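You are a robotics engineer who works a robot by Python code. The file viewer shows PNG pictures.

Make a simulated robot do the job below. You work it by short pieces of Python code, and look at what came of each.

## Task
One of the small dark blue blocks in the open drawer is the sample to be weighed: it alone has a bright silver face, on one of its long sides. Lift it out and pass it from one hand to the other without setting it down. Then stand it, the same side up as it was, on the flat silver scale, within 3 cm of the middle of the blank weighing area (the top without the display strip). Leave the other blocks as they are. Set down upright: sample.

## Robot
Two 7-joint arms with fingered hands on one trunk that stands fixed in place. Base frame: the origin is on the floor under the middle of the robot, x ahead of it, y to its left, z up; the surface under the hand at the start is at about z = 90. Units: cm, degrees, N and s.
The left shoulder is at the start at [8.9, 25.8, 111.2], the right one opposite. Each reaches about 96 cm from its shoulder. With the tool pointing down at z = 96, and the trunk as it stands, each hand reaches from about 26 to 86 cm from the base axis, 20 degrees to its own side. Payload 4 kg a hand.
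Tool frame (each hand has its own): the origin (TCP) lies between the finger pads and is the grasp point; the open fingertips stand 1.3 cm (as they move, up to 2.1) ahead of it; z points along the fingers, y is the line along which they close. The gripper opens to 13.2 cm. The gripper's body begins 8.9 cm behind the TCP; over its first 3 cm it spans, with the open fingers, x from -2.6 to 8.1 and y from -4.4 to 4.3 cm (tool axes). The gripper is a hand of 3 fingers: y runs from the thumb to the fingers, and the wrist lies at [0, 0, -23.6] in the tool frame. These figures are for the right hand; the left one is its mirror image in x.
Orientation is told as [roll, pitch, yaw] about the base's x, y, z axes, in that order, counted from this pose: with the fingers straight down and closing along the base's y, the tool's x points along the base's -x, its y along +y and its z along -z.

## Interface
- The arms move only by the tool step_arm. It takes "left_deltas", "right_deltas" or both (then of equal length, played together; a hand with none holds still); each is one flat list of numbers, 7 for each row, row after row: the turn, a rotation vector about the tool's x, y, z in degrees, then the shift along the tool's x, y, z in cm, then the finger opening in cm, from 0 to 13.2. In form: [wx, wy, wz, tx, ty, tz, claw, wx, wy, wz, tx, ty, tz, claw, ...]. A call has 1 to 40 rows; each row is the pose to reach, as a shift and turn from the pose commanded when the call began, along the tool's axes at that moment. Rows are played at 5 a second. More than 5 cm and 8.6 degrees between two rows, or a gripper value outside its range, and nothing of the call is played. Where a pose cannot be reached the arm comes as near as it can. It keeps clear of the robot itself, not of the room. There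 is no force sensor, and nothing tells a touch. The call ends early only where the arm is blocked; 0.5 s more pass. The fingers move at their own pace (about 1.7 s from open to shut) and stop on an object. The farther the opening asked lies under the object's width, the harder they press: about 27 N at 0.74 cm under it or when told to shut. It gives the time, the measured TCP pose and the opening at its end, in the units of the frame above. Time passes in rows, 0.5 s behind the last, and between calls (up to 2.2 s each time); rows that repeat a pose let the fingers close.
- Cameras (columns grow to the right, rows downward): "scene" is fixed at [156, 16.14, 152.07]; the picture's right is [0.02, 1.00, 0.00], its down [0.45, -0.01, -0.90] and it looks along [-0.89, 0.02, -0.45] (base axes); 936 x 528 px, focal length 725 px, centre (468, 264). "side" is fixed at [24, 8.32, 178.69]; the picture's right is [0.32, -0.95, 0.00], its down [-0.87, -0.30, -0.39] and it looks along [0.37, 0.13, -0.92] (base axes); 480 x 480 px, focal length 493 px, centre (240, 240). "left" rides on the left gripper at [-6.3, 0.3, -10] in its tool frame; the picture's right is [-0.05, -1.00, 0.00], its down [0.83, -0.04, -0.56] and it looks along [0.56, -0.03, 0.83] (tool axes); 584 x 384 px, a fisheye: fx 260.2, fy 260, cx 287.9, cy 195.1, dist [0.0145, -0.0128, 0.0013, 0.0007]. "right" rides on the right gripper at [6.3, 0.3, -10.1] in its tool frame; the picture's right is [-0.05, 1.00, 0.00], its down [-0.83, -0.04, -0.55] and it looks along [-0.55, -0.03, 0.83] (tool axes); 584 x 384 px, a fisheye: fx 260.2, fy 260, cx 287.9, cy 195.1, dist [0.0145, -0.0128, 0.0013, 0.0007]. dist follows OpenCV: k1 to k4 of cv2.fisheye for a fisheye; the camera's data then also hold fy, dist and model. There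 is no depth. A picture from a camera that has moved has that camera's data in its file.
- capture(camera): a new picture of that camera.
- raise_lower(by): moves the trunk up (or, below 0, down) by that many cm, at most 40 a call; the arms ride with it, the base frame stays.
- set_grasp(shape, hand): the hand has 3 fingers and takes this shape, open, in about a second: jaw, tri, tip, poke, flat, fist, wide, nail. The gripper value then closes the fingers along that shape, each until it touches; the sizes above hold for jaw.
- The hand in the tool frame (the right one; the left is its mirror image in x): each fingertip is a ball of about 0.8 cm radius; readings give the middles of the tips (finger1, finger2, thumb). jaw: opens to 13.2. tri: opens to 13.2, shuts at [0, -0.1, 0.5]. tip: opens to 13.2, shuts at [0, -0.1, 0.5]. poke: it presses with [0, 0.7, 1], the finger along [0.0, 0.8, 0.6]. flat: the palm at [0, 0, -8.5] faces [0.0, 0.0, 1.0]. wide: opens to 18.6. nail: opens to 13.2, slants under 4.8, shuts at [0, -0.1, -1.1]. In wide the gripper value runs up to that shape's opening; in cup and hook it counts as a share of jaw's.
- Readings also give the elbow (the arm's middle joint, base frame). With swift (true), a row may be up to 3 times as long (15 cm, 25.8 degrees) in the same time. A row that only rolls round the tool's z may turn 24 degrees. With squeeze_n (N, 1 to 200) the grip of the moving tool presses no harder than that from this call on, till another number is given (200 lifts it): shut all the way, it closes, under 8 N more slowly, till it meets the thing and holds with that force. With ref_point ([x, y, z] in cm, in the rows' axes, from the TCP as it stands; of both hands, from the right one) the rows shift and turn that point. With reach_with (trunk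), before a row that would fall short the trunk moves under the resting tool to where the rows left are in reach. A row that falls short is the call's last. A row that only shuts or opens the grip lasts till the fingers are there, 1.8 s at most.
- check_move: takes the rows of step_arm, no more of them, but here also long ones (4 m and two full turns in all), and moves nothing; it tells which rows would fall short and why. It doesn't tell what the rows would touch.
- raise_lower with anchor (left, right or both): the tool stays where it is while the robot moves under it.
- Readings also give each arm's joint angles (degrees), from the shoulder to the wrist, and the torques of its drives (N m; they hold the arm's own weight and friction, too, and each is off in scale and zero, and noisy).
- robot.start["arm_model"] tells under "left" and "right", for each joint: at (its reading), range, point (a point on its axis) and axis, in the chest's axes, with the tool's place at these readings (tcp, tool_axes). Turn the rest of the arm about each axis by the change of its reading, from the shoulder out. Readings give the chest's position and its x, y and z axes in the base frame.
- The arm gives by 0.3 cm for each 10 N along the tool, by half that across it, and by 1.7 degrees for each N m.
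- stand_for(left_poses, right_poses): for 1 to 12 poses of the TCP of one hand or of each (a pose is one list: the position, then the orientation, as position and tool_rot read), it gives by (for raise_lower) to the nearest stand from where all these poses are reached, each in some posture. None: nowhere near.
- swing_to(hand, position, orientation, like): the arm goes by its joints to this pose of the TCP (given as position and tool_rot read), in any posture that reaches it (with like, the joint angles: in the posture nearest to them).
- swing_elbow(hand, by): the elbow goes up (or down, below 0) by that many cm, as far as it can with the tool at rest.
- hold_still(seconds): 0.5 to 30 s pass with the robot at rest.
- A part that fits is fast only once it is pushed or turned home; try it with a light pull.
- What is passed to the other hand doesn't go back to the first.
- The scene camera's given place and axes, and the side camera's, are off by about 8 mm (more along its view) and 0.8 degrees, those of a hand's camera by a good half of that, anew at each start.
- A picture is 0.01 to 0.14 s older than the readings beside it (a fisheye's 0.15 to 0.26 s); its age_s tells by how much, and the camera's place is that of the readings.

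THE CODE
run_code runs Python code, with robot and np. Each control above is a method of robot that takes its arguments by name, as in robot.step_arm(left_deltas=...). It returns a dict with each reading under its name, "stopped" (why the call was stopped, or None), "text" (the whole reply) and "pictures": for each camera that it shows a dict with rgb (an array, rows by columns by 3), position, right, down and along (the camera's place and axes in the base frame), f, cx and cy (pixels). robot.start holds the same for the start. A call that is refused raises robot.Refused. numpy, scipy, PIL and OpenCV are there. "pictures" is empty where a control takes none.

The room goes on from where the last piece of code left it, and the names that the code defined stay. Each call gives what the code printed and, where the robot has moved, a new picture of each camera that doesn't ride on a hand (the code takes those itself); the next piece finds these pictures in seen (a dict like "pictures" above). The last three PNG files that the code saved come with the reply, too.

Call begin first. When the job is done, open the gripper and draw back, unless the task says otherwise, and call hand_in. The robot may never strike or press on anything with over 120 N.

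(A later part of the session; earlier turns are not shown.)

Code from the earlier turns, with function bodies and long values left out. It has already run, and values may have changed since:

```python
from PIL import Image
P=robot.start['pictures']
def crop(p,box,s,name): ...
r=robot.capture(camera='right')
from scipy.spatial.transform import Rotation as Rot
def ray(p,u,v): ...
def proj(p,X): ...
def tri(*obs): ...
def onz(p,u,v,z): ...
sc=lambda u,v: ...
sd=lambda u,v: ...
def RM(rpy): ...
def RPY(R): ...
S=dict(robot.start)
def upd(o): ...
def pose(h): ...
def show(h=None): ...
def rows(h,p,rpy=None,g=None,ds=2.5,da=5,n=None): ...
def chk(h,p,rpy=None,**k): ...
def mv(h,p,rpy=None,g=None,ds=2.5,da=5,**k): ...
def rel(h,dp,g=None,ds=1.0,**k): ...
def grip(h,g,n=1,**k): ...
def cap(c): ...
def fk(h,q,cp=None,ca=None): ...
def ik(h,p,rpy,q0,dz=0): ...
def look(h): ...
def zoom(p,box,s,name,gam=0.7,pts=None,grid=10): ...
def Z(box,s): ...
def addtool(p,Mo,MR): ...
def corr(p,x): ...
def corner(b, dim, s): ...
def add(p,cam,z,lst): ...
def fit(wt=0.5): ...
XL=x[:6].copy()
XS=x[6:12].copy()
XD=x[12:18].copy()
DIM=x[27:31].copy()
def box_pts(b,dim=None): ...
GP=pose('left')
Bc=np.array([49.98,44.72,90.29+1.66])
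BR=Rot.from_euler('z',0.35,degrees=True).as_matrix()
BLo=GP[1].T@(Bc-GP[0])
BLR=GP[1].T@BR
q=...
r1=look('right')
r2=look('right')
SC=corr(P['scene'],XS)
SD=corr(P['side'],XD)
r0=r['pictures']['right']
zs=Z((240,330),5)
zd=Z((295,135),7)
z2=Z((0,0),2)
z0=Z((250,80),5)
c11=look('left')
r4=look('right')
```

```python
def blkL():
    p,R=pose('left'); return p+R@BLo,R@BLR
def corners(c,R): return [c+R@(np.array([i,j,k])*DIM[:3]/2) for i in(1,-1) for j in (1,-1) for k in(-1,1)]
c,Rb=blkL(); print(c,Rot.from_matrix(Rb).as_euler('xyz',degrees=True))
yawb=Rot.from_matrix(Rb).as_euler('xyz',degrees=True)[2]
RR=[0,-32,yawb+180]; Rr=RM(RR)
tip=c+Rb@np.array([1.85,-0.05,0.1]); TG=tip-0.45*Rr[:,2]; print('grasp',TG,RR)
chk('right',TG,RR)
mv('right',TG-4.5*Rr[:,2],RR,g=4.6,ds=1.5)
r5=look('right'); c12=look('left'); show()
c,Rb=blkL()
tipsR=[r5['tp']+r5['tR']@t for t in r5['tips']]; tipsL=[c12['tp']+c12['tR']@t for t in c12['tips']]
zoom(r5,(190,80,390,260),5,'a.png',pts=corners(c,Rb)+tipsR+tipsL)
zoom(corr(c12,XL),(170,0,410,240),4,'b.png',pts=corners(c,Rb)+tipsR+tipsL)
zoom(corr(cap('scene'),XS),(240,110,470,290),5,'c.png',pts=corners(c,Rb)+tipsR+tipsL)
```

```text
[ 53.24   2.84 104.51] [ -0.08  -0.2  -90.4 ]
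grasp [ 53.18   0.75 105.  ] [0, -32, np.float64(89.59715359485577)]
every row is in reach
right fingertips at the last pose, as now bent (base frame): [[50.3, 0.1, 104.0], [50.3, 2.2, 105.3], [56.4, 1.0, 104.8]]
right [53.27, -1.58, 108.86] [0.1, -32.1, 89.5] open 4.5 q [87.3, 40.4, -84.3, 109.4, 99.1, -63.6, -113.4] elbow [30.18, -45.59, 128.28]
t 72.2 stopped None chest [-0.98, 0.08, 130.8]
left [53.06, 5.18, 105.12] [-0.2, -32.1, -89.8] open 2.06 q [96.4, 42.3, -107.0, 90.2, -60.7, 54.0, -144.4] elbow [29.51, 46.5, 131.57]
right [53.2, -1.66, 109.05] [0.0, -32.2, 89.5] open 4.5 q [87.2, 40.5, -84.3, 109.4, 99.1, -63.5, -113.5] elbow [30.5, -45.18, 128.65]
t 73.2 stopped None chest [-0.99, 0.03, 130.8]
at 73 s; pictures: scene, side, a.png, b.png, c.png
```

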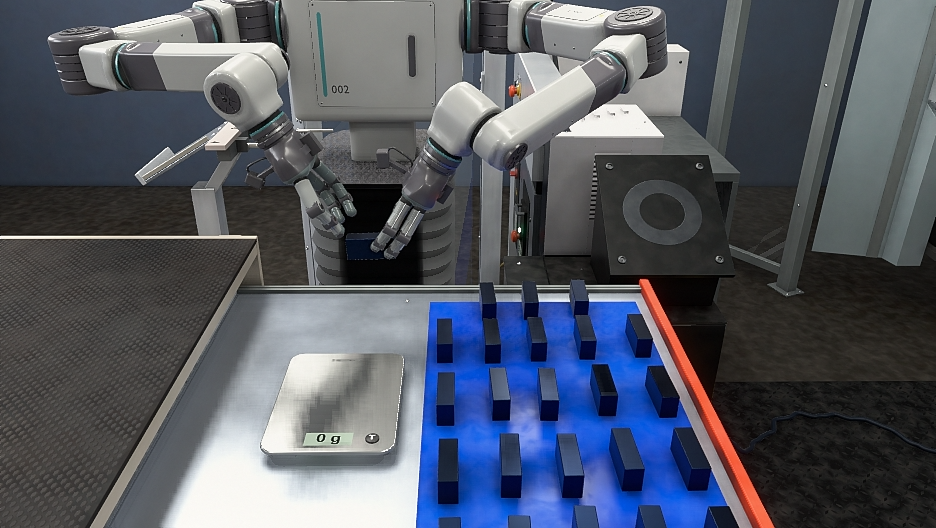

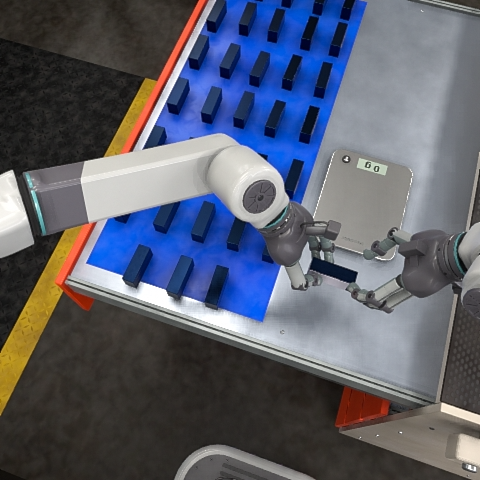

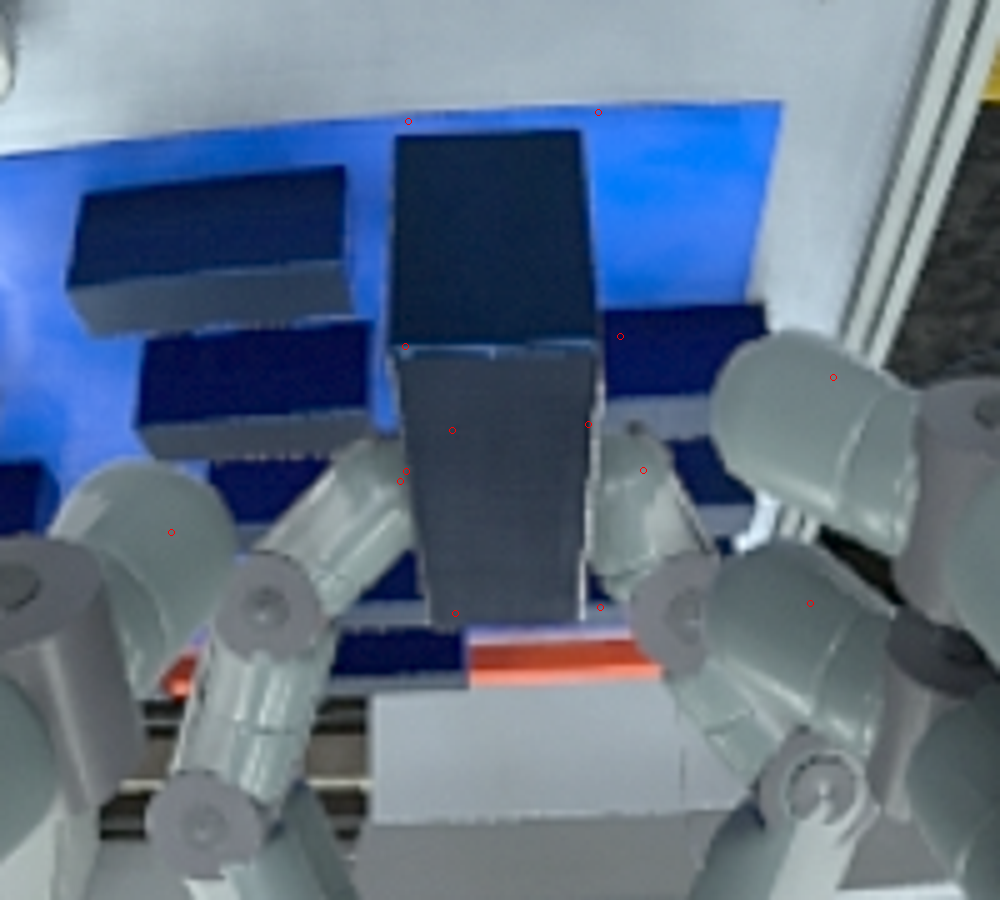

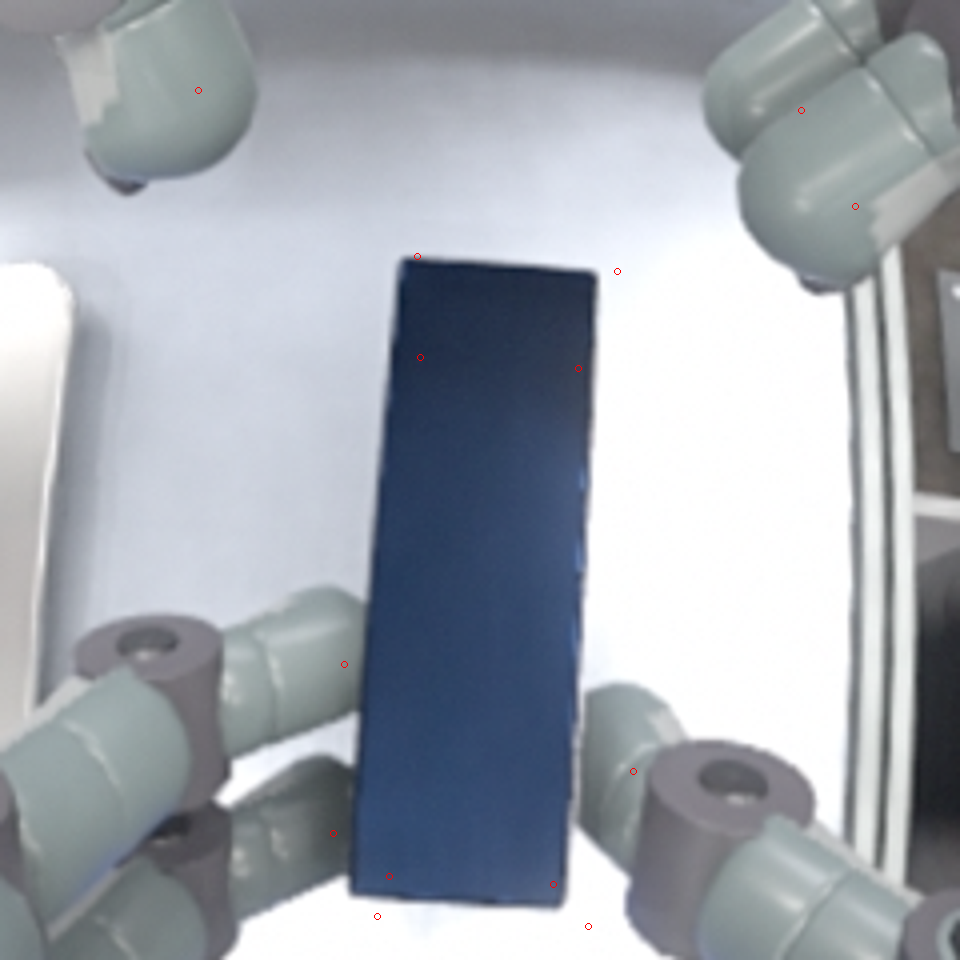

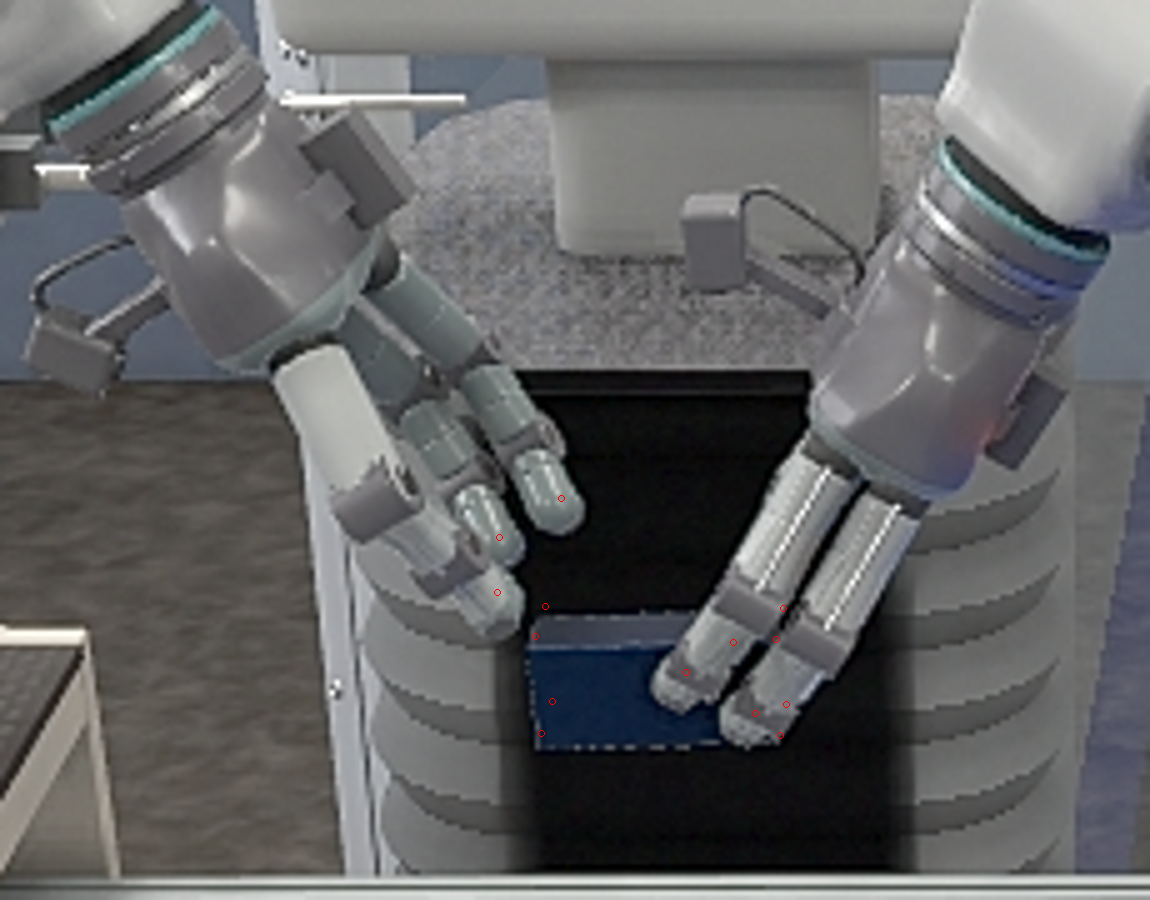

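```python
def views():
    global r5,c12
    r5=look('right'); c12=look('left'); show()
    c,Rb=blkL()
    tipsR=[r5['tp']+r5['tR']@t for t in r5['tips']]; tipsL=[c12['tp']+c12['tR']@t for t in c12['tips']]
    print('right tips in block frame',[Rb.T@(t-c) for t in tipsR]); print('left tips',[Rb.T@(t-c) for t in tipsL])
    zoom(r5,(190,80,390,280),5,'a.png')
    zoom(corr(c12,XL),(170,0,410,240),4,'b.png')
    zoom(corr(cap('scene'),XS),(260,110,470,290),5,'c.png')
mv('right',TG+[-0.05,0.05,-0.05],RR,g=4.2,ds=0.7)
views()
```

```text
right [53.31, 0.96, 104.78] [0.0, -32.2, 89.5] open 4.18 q [83.8, 36.9, -86.5, 107.5, 94.3, -60.1, -112.2] elbow [31.14, -43.82, 126.42]
t 75.6 stopped None chest [-0.99, 0.05, 130.8]
left [53.06, 5.19, 105.12] [-0.2, -32.1, -89.8] open 2.09 q [96.4, 42.3, -107.0, 90.2, -60.7, 54.0, -144.4] elbow [29.51, 46.5, 131.57]
right [53.16, 0.77, 104.88] [0.0, -32.2, 89.5] open 4.18 q [83.8, 36.9, -86.5, 107.7, 94.2, -60.1, -112.0] elbow [31.14, -43.82, 126.42]
t 76.6 stopped None chest [-0.99, 0.05, 130.8]
right tips in block frame [array([ 2.89, -2.82, -0.77]), array([ 0.81, -2.83,  0.49]), array([ 1.88,  3.09, -0.08])]
left tips [array([-0.97,  1.71,  0.75]), array([-3.05,  1.86, -0.55]), array([-2.04, -1.82,  0.17])]
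at 77 s; pictures: scene, side, a.png, b.png, c.png
```

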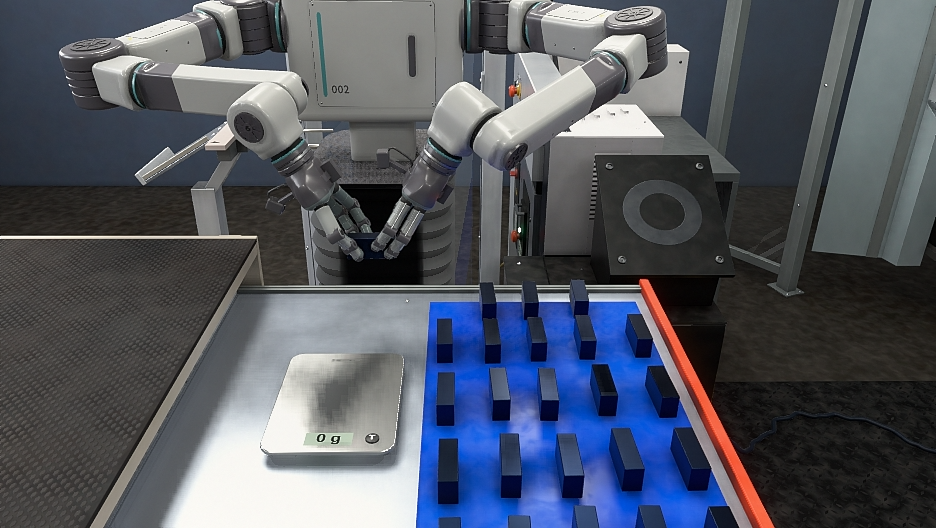

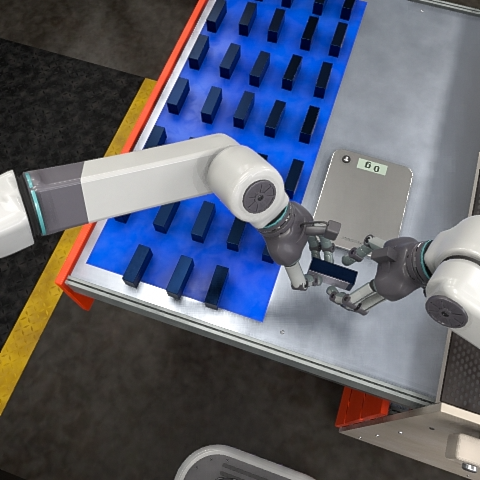

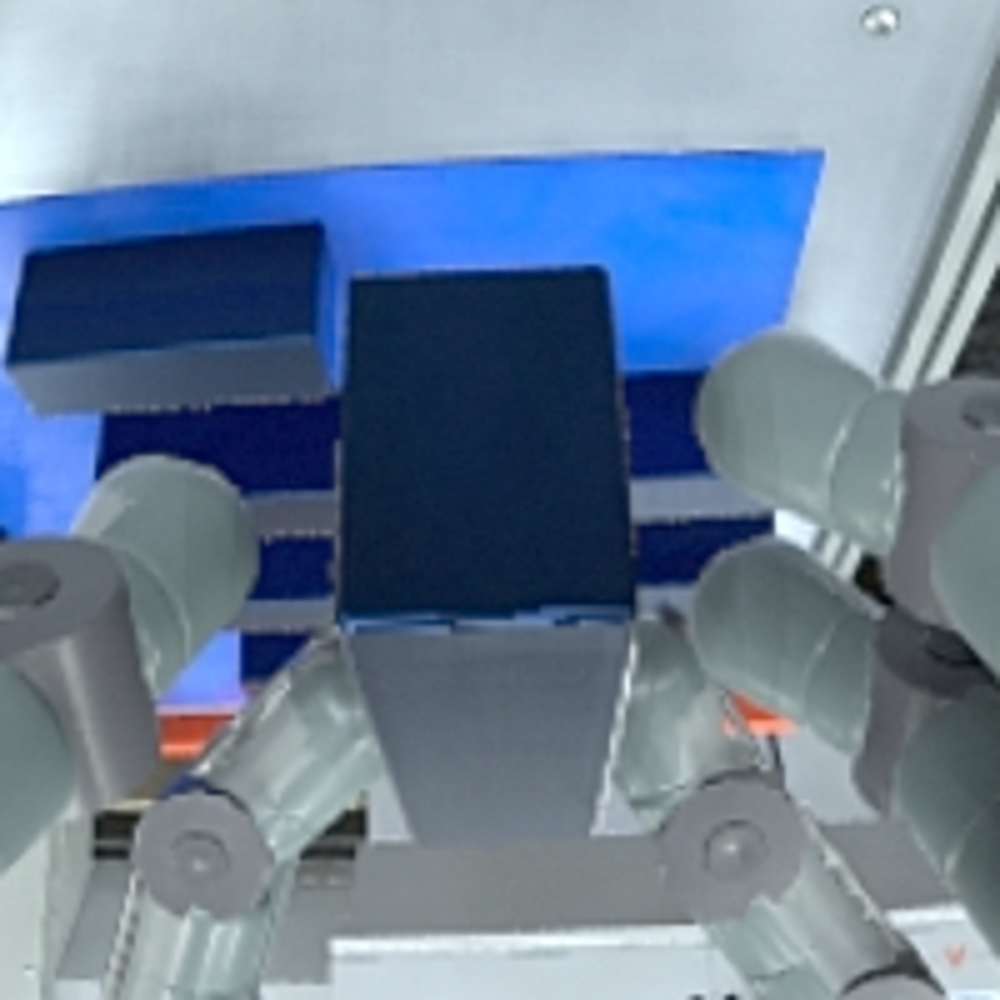

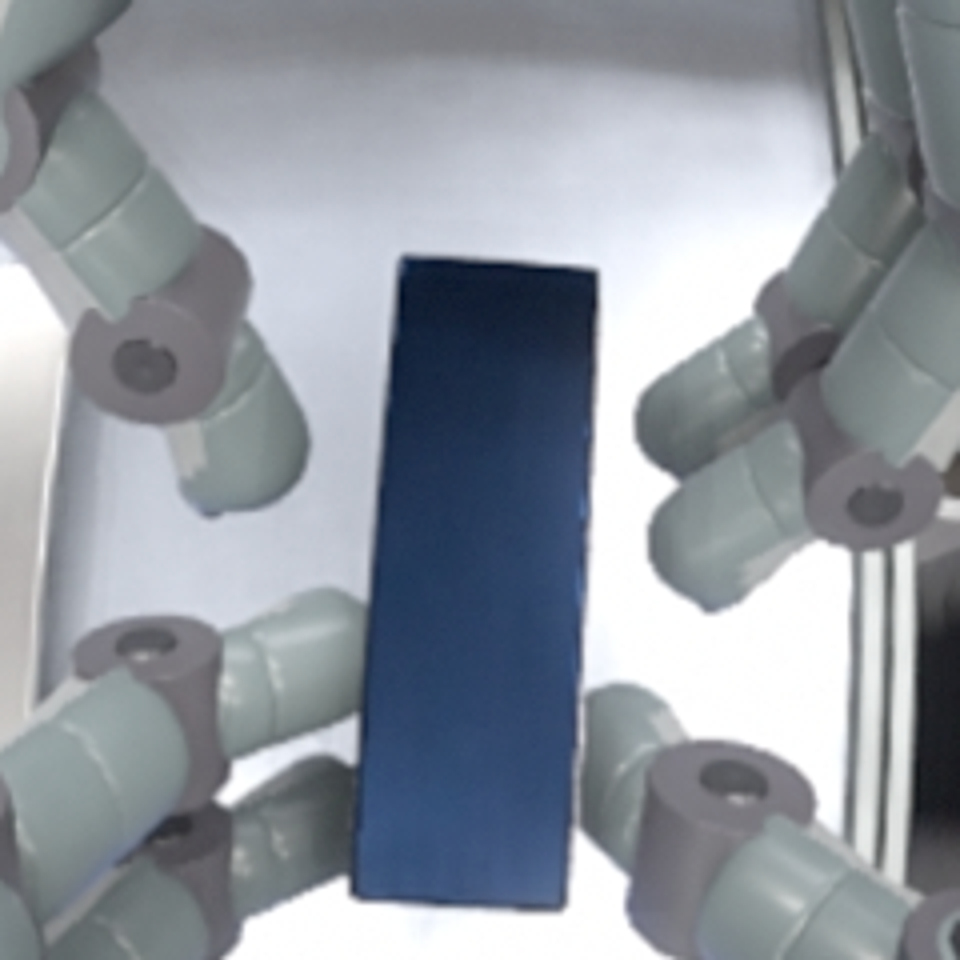

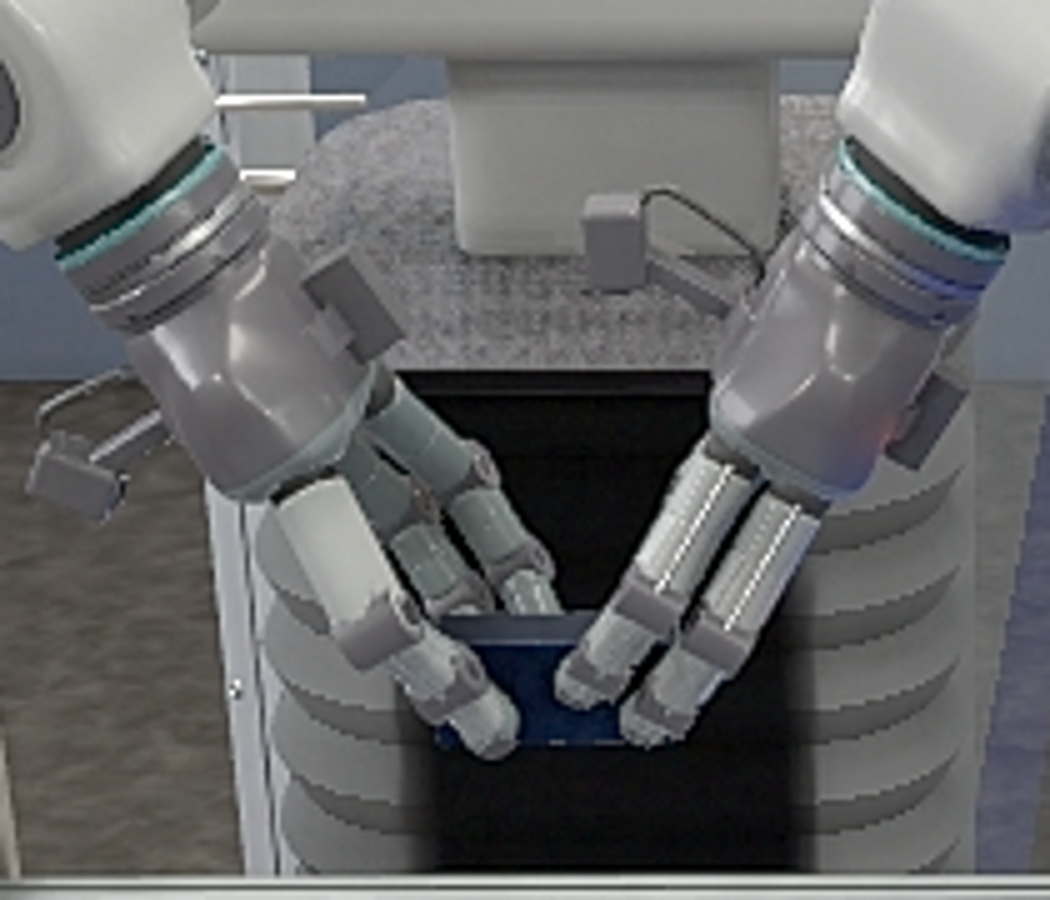

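```python
rel('right',[-0.08,0.03,0.27])
grip('right',2.9)
grip('right',0,n=3,squeeze_n=20)
views()
```

```text
right [53.16, 0.96, 104.99] [0.1, -32.2, 89.5] open 4.18 q [83.9, 36.9, -86.4, 107.9, 94.3, -60.2, -111.8] elbow [31.24, -43.7, 126.56]
t 77.1 stopped None chest [-0.99, 0.05, 130.8]
right [53.16, 0.95, 104.99] [0.0, -32.2, 89.5] open 2.84 q [83.9, 36.9, -86.4, 107.9, 94.3, -60.3, -111.8] elbow [31.24, -43.7, 126.56]
t 78.2 stopped None chest [-0.99, 0.05, 130.8]
[[1.24, 2.16, 0.48], [-1.21, 2.15, 0.55], [0.01, -2.35, 0.38]]
right [53.16, 0.97, 104.97] [0.1, -32.2, 89.5] open 2.14 q [83.9, 36.9, -86.4, 107.8, 94.3, -60.3, -111.8] elbow [31.24, -43.7, 126.56]
t 79.6 stopped None chest [-0.99, 0.05, 130.8]
[[1.1, 1.75, 0.54], [-1.22, 1.79, 0.47], [-0.03, -1.84, 0.3]]
left [53.06, 5.18, 105.13] [-0.2, -32.1, -89.8] open 2.08 q [96.4, 42.3, -107.0, 90.3, -60.6, 54.0, -144.4] elbow [29.69, 46.33, 131.52]
right [53.16, 0.97, 104.97] [0.1, -32.2, 89.5] open 2.14 q [83.9, 36.9, -86.4, 107.8, 94.3, -60.3, -111.8] elbow [31.24, -43.7, 126.56]
t 80.6 stopped None chest [-0.99, 0.05, 130.8]
right tips in block frame [array([ 2.59, -1.66, -0.73]), array([ 0.66, -1.7 ,  0.57]), array([1.77, 1.93, 0.08])]
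left tips [array([-1.06,  1.65,  0.62]), array([-3.05,  1.86, -0.55]), array([-2.04, -1.82,  0.17])]
at 81 s; pictures: scene, side, a.png, b.png, c.png
```

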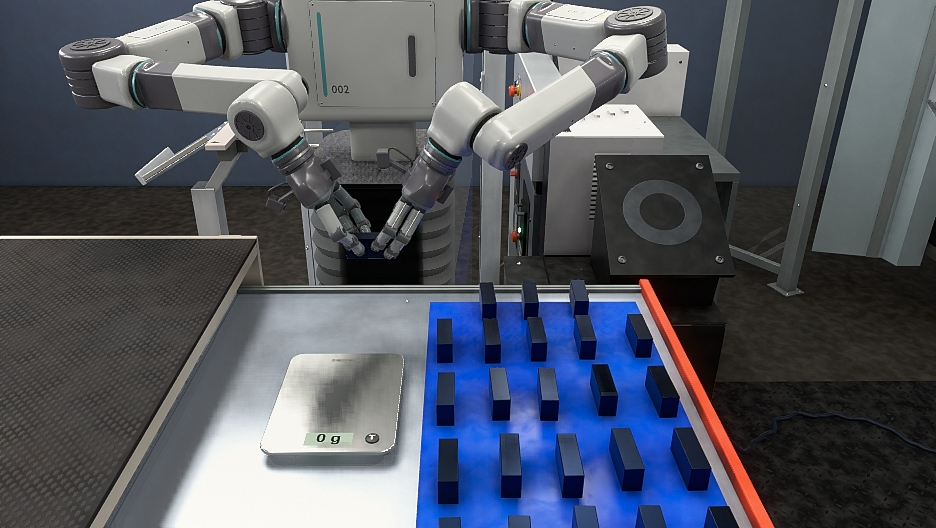

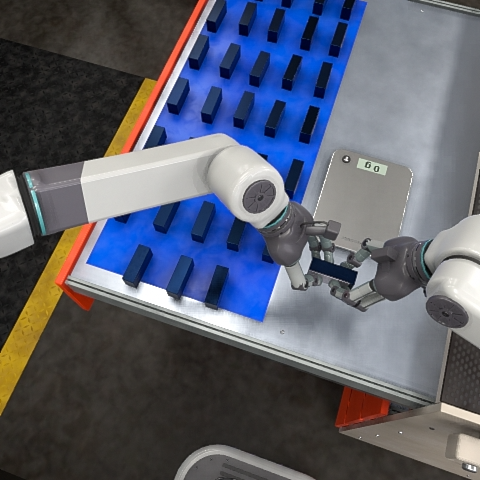

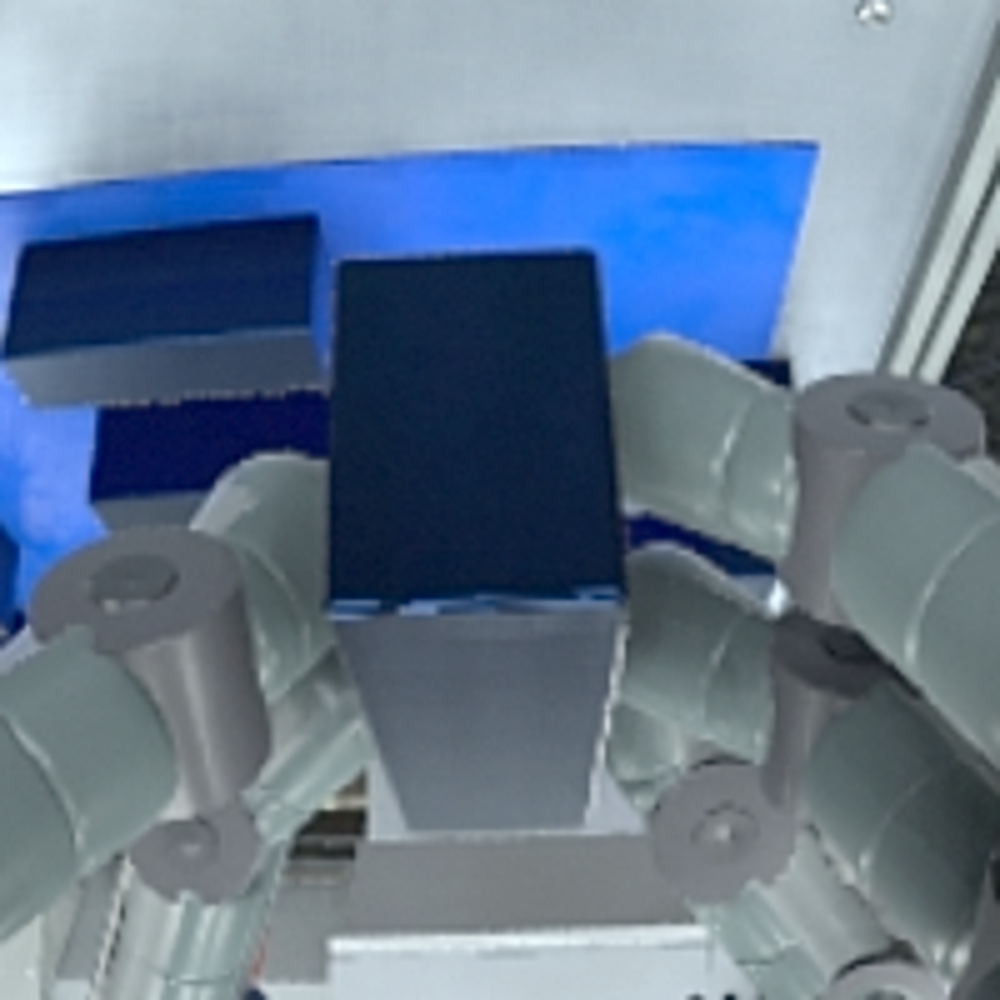

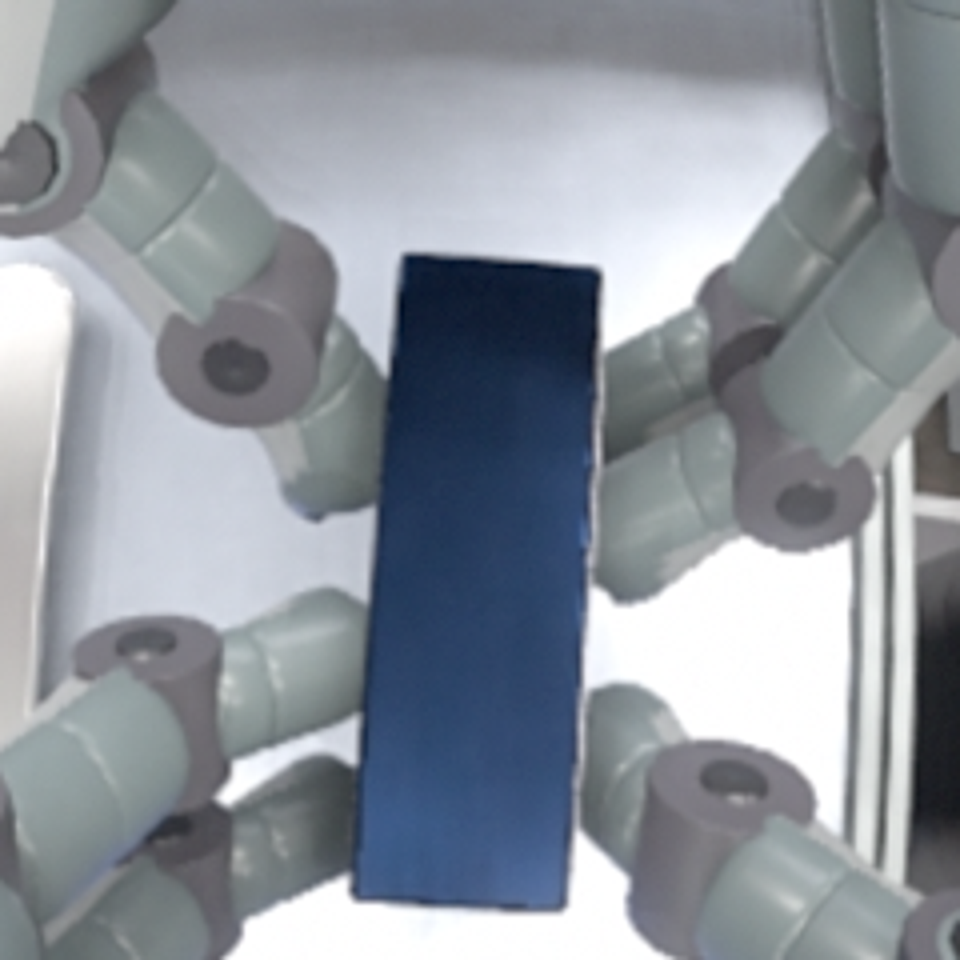

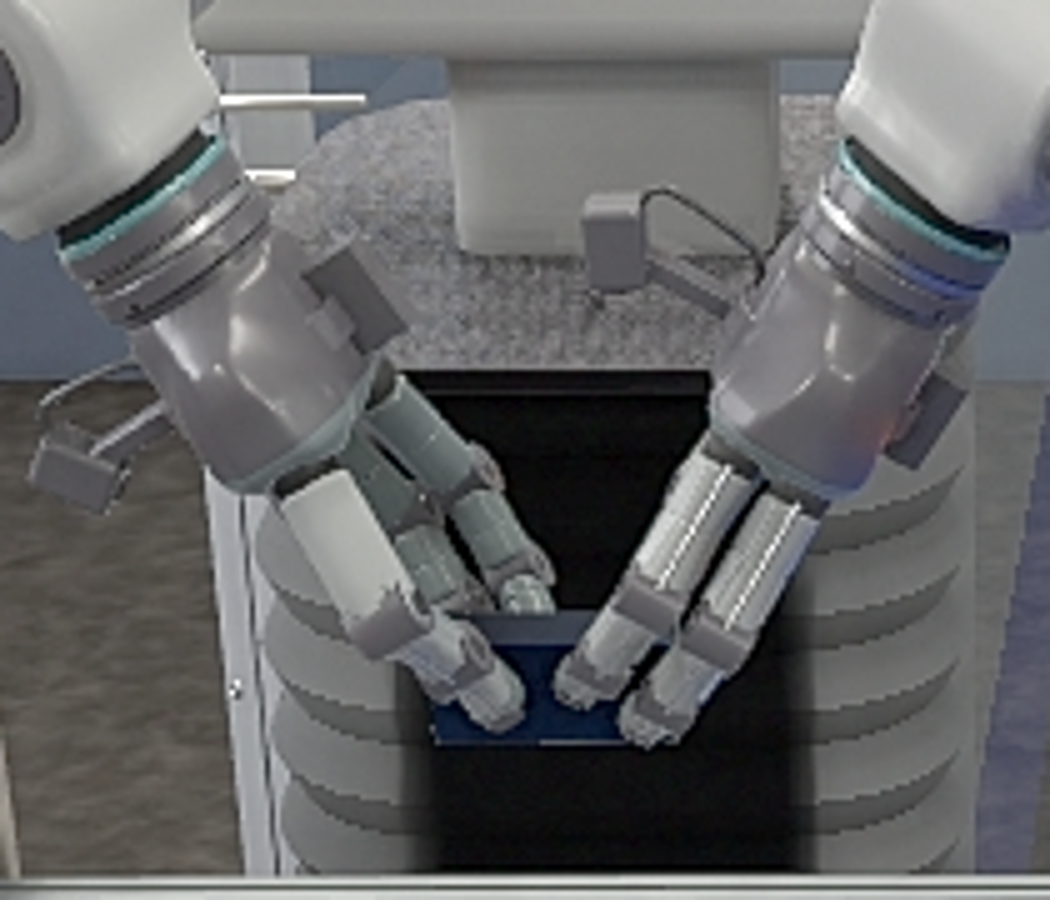

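```python
c,Rb=blkL(); pr,Rr=pose('right'); BRo=Rr.T@(c-pr); BRR=Rr.T@Rb; rA=r5
grip('left',5.0,n=2)
pl,Rl=pose('left')
mv('left',pl-6*Rl[:,2]+[0,1.5,0],None,ds=1.0)
mv('left',[52,26,114],[0,-20,-60],ds=2.5)
r6=look('right'); show('right')
a=np.hstack([np.array(zoom(p,(190,80,390,280),4,'a.png')) for p in (rA,r6)]); Image.fromarray(a).save('a.png')
def blkR():
    p,R=pose('right'); return p+R@BRo,R@BRR
c,Rb=blkR(); print(c,Rot.from_matrix(Rb).as_euler('xyz',degrees=True))
zoom(corr(cap('scene'),XS),(260,150,440,290),6,'c.png',pts=corners(c,Rb))
```

```text
left [53.04, 4.96, 105.2] [-0.2, -32.1, -89.8] open 5.07 q [96.4, 42.2, -107.0, 90.3, -60.7, 53.9, -144.2] elbow [29.43, 46.24, 131.65]
t 83.0 stopped None chest [-0.99, 0.05, 130.8]
[[-1.16, 3.33, 0.54], [1.19, 3.32, 0.51], [0.1, -3.39, 0.4]]
left [53.02, 9.74, 110.16] [-0.3, -32.2, -89.8] open 5.07 q [99.8, 49.0, -104.2, 92.5, -59.0, 60.7, -146.3] elbow [26.91, 49.41, 133.05]
t 84.8 stopped None chest [-1.02, 0.09, 130.8]
left [52.12, 25.99, 113.99] [0.4, -20.1, -59.9] open 5.07 q [109.4, 66.8, -105.4, 100.7, -74.4, 71.1, -118.4] elbow [18.27, 55.6, 135.58]
t 87.2 stopped None chest [-1.42, 0.11, 131.6]
right [53.1, 1.06, 105.05] [-0.1, -32.1, 89.5] open 2.09 q [83.0, 36.6, -86.9, 107.1, 93.8, -59.6, -112.4] elbow [31.29, -43.3, 127.08]
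t 87.7 stopped None chest [-1.41, 0.11, 131.6]
[ 53.03   3.01 104.72] [  0.    -0.3  -90.46]
at 88 s; pictures: scene, side, a.png, c.png
```

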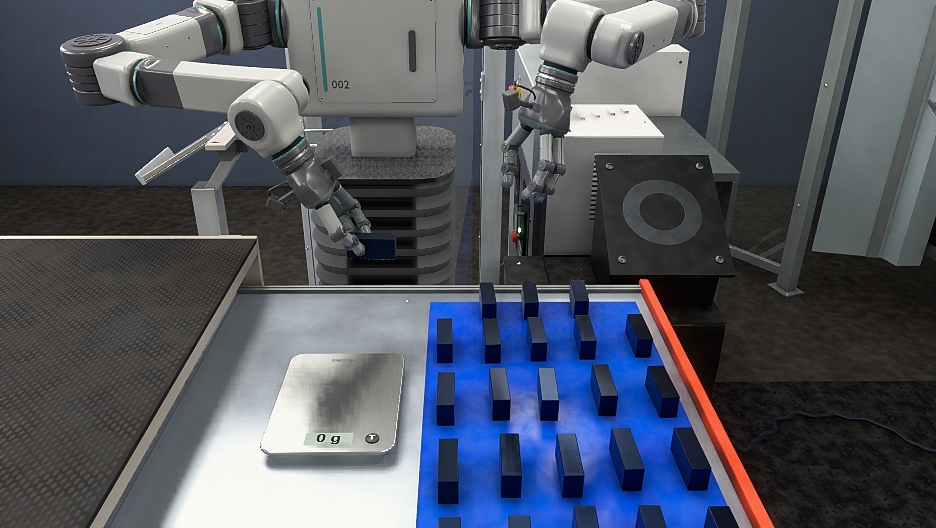

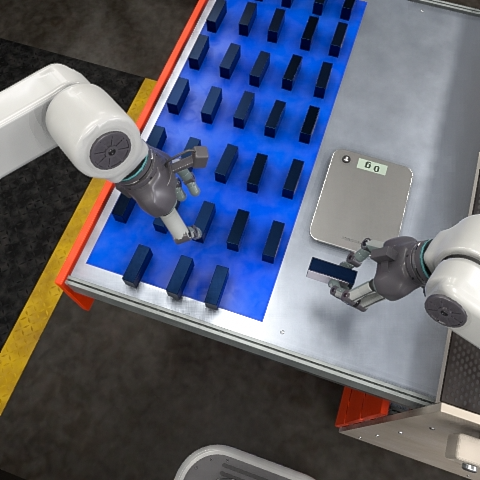

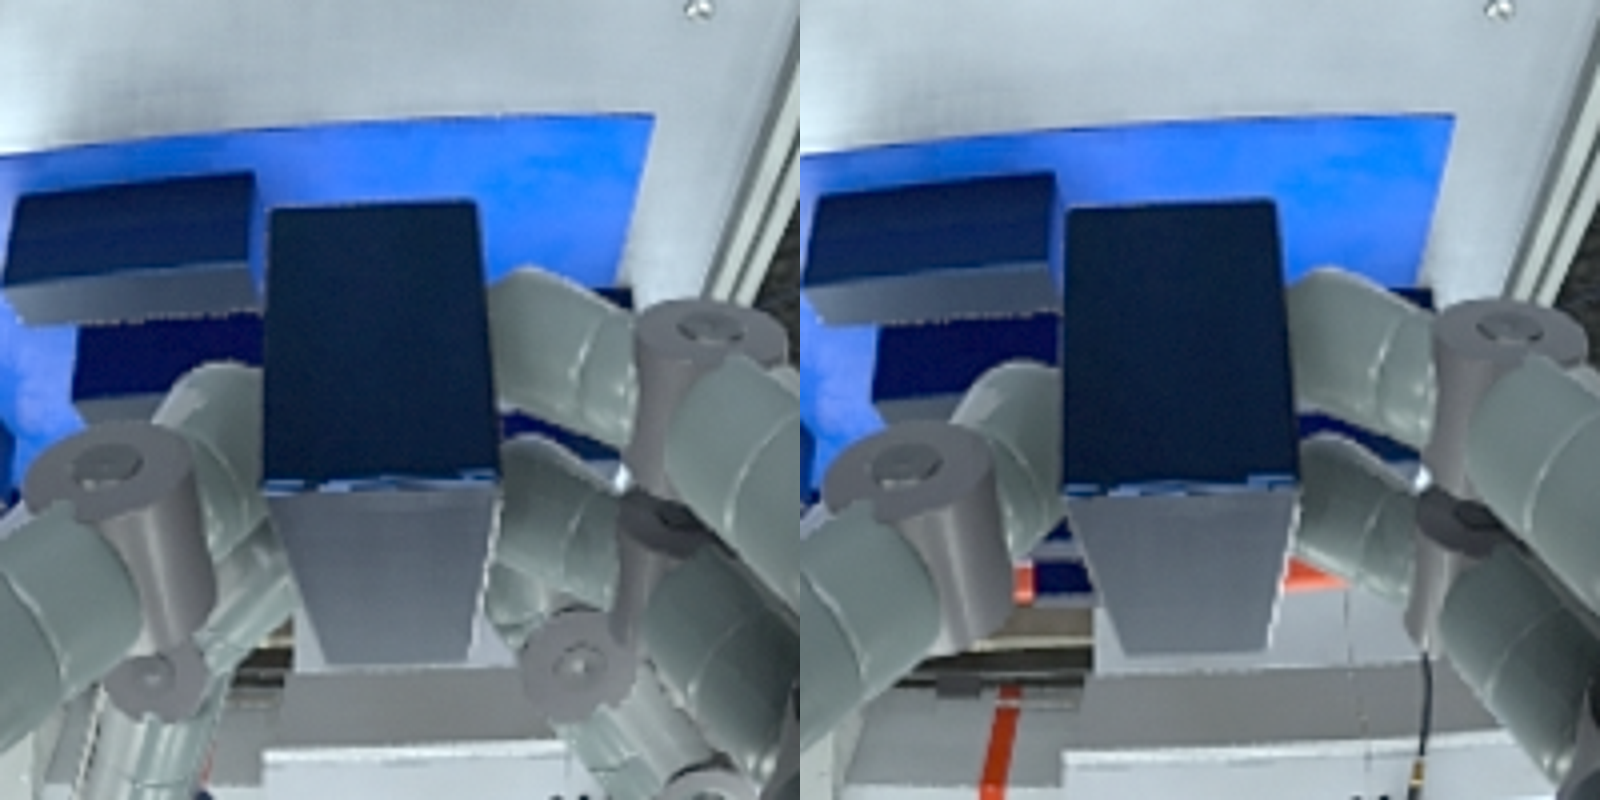

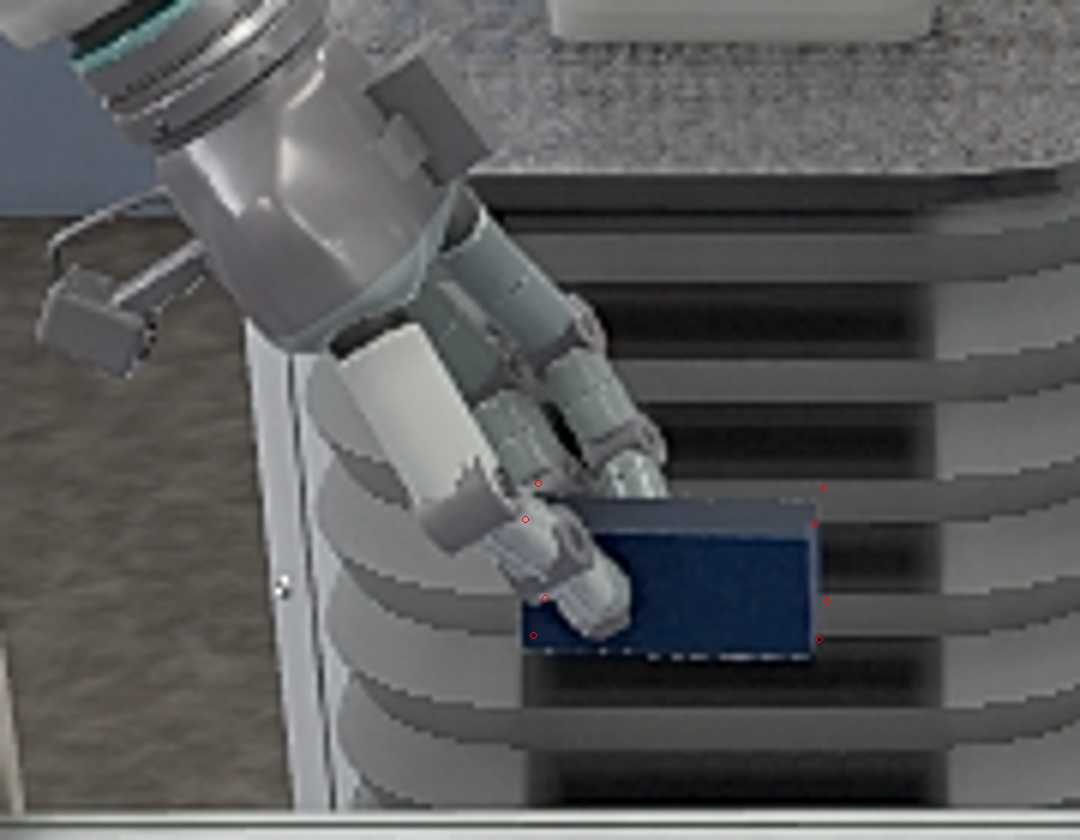

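```python
print('counter corner',tri((SC,258,237),(SD,440,403)))
yaw=70
RR=[0,-33,yaw]; Rr=RM(RR)
TGT=np.array([73.2,0.15,92.2+1.66])
tp=TGT-Rr@BRo; print(tp,'camera corner',tp+Rr@[8.1,0,-8.9],tp+Rr@[8.5,0,-12.5])
chk('right',tp+[0,0,3],RR)
mv('right',tp+[0,0,7],RR,ds=2)
mv('right',tp+[0,0,3],RR,ds=1)
r7=look('right'); c,Rb=blkR(); print(c,Rot.from_matrix(Rb).as_euler('xyz',degrees=True))
crop(r7,(0,0,584,384),2,'a.png')
zoom(corr(cap('scene'),XS),(200,270,440,470),5,'b.png',pts=corners(c,Rb),gam=1)
zoom(corr(cap('side'),XD),(295,135,455,275),7,'c.png',pts=corners(c,Rb),gam=1)
```

```text
counter corner (array([ 39.41, -18.82,  99.5 ]), [0.04, 0.04])
[72.62 -1.72 94.16] camera corner [ 68.64 -12.65  97.21] [ 67.85 -14.81 100.01]
every row is in reach
right fingertips at the last pose, as now bent (base frame): [[70.7, -1.9, 96.1], [71.4, 0.0, 97.4], [74.4, -2.2, 96.9]]
right [72.62, -1.8, 101.2] [-0.1, -33.1, 70.3] open 2.13 q [80.9, 18.5, -84.2, 63.7, 95.3, -57.5, -120.3] elbow [34.84, -33.34, 125.68]
t 90.5 stopped None chest [-1.22, 0.24, 131.64]
right [72.77, -1.8, 97.14] [-0.1, -32.9, 69.8] open 2.13 q [77.6, 16.5, -84.2, 60.1, 94.0, -55.4, -122.4] elbow [34.94, -32.43, 123.55]
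t 92.1 stopped None chest [-1.21, 0.25, 131.64]
[73.29  0.19 96.78] [   0.      0.5  -110.16]
at 93 s; pictures: scene, side, a.png, b.png, c.png
```

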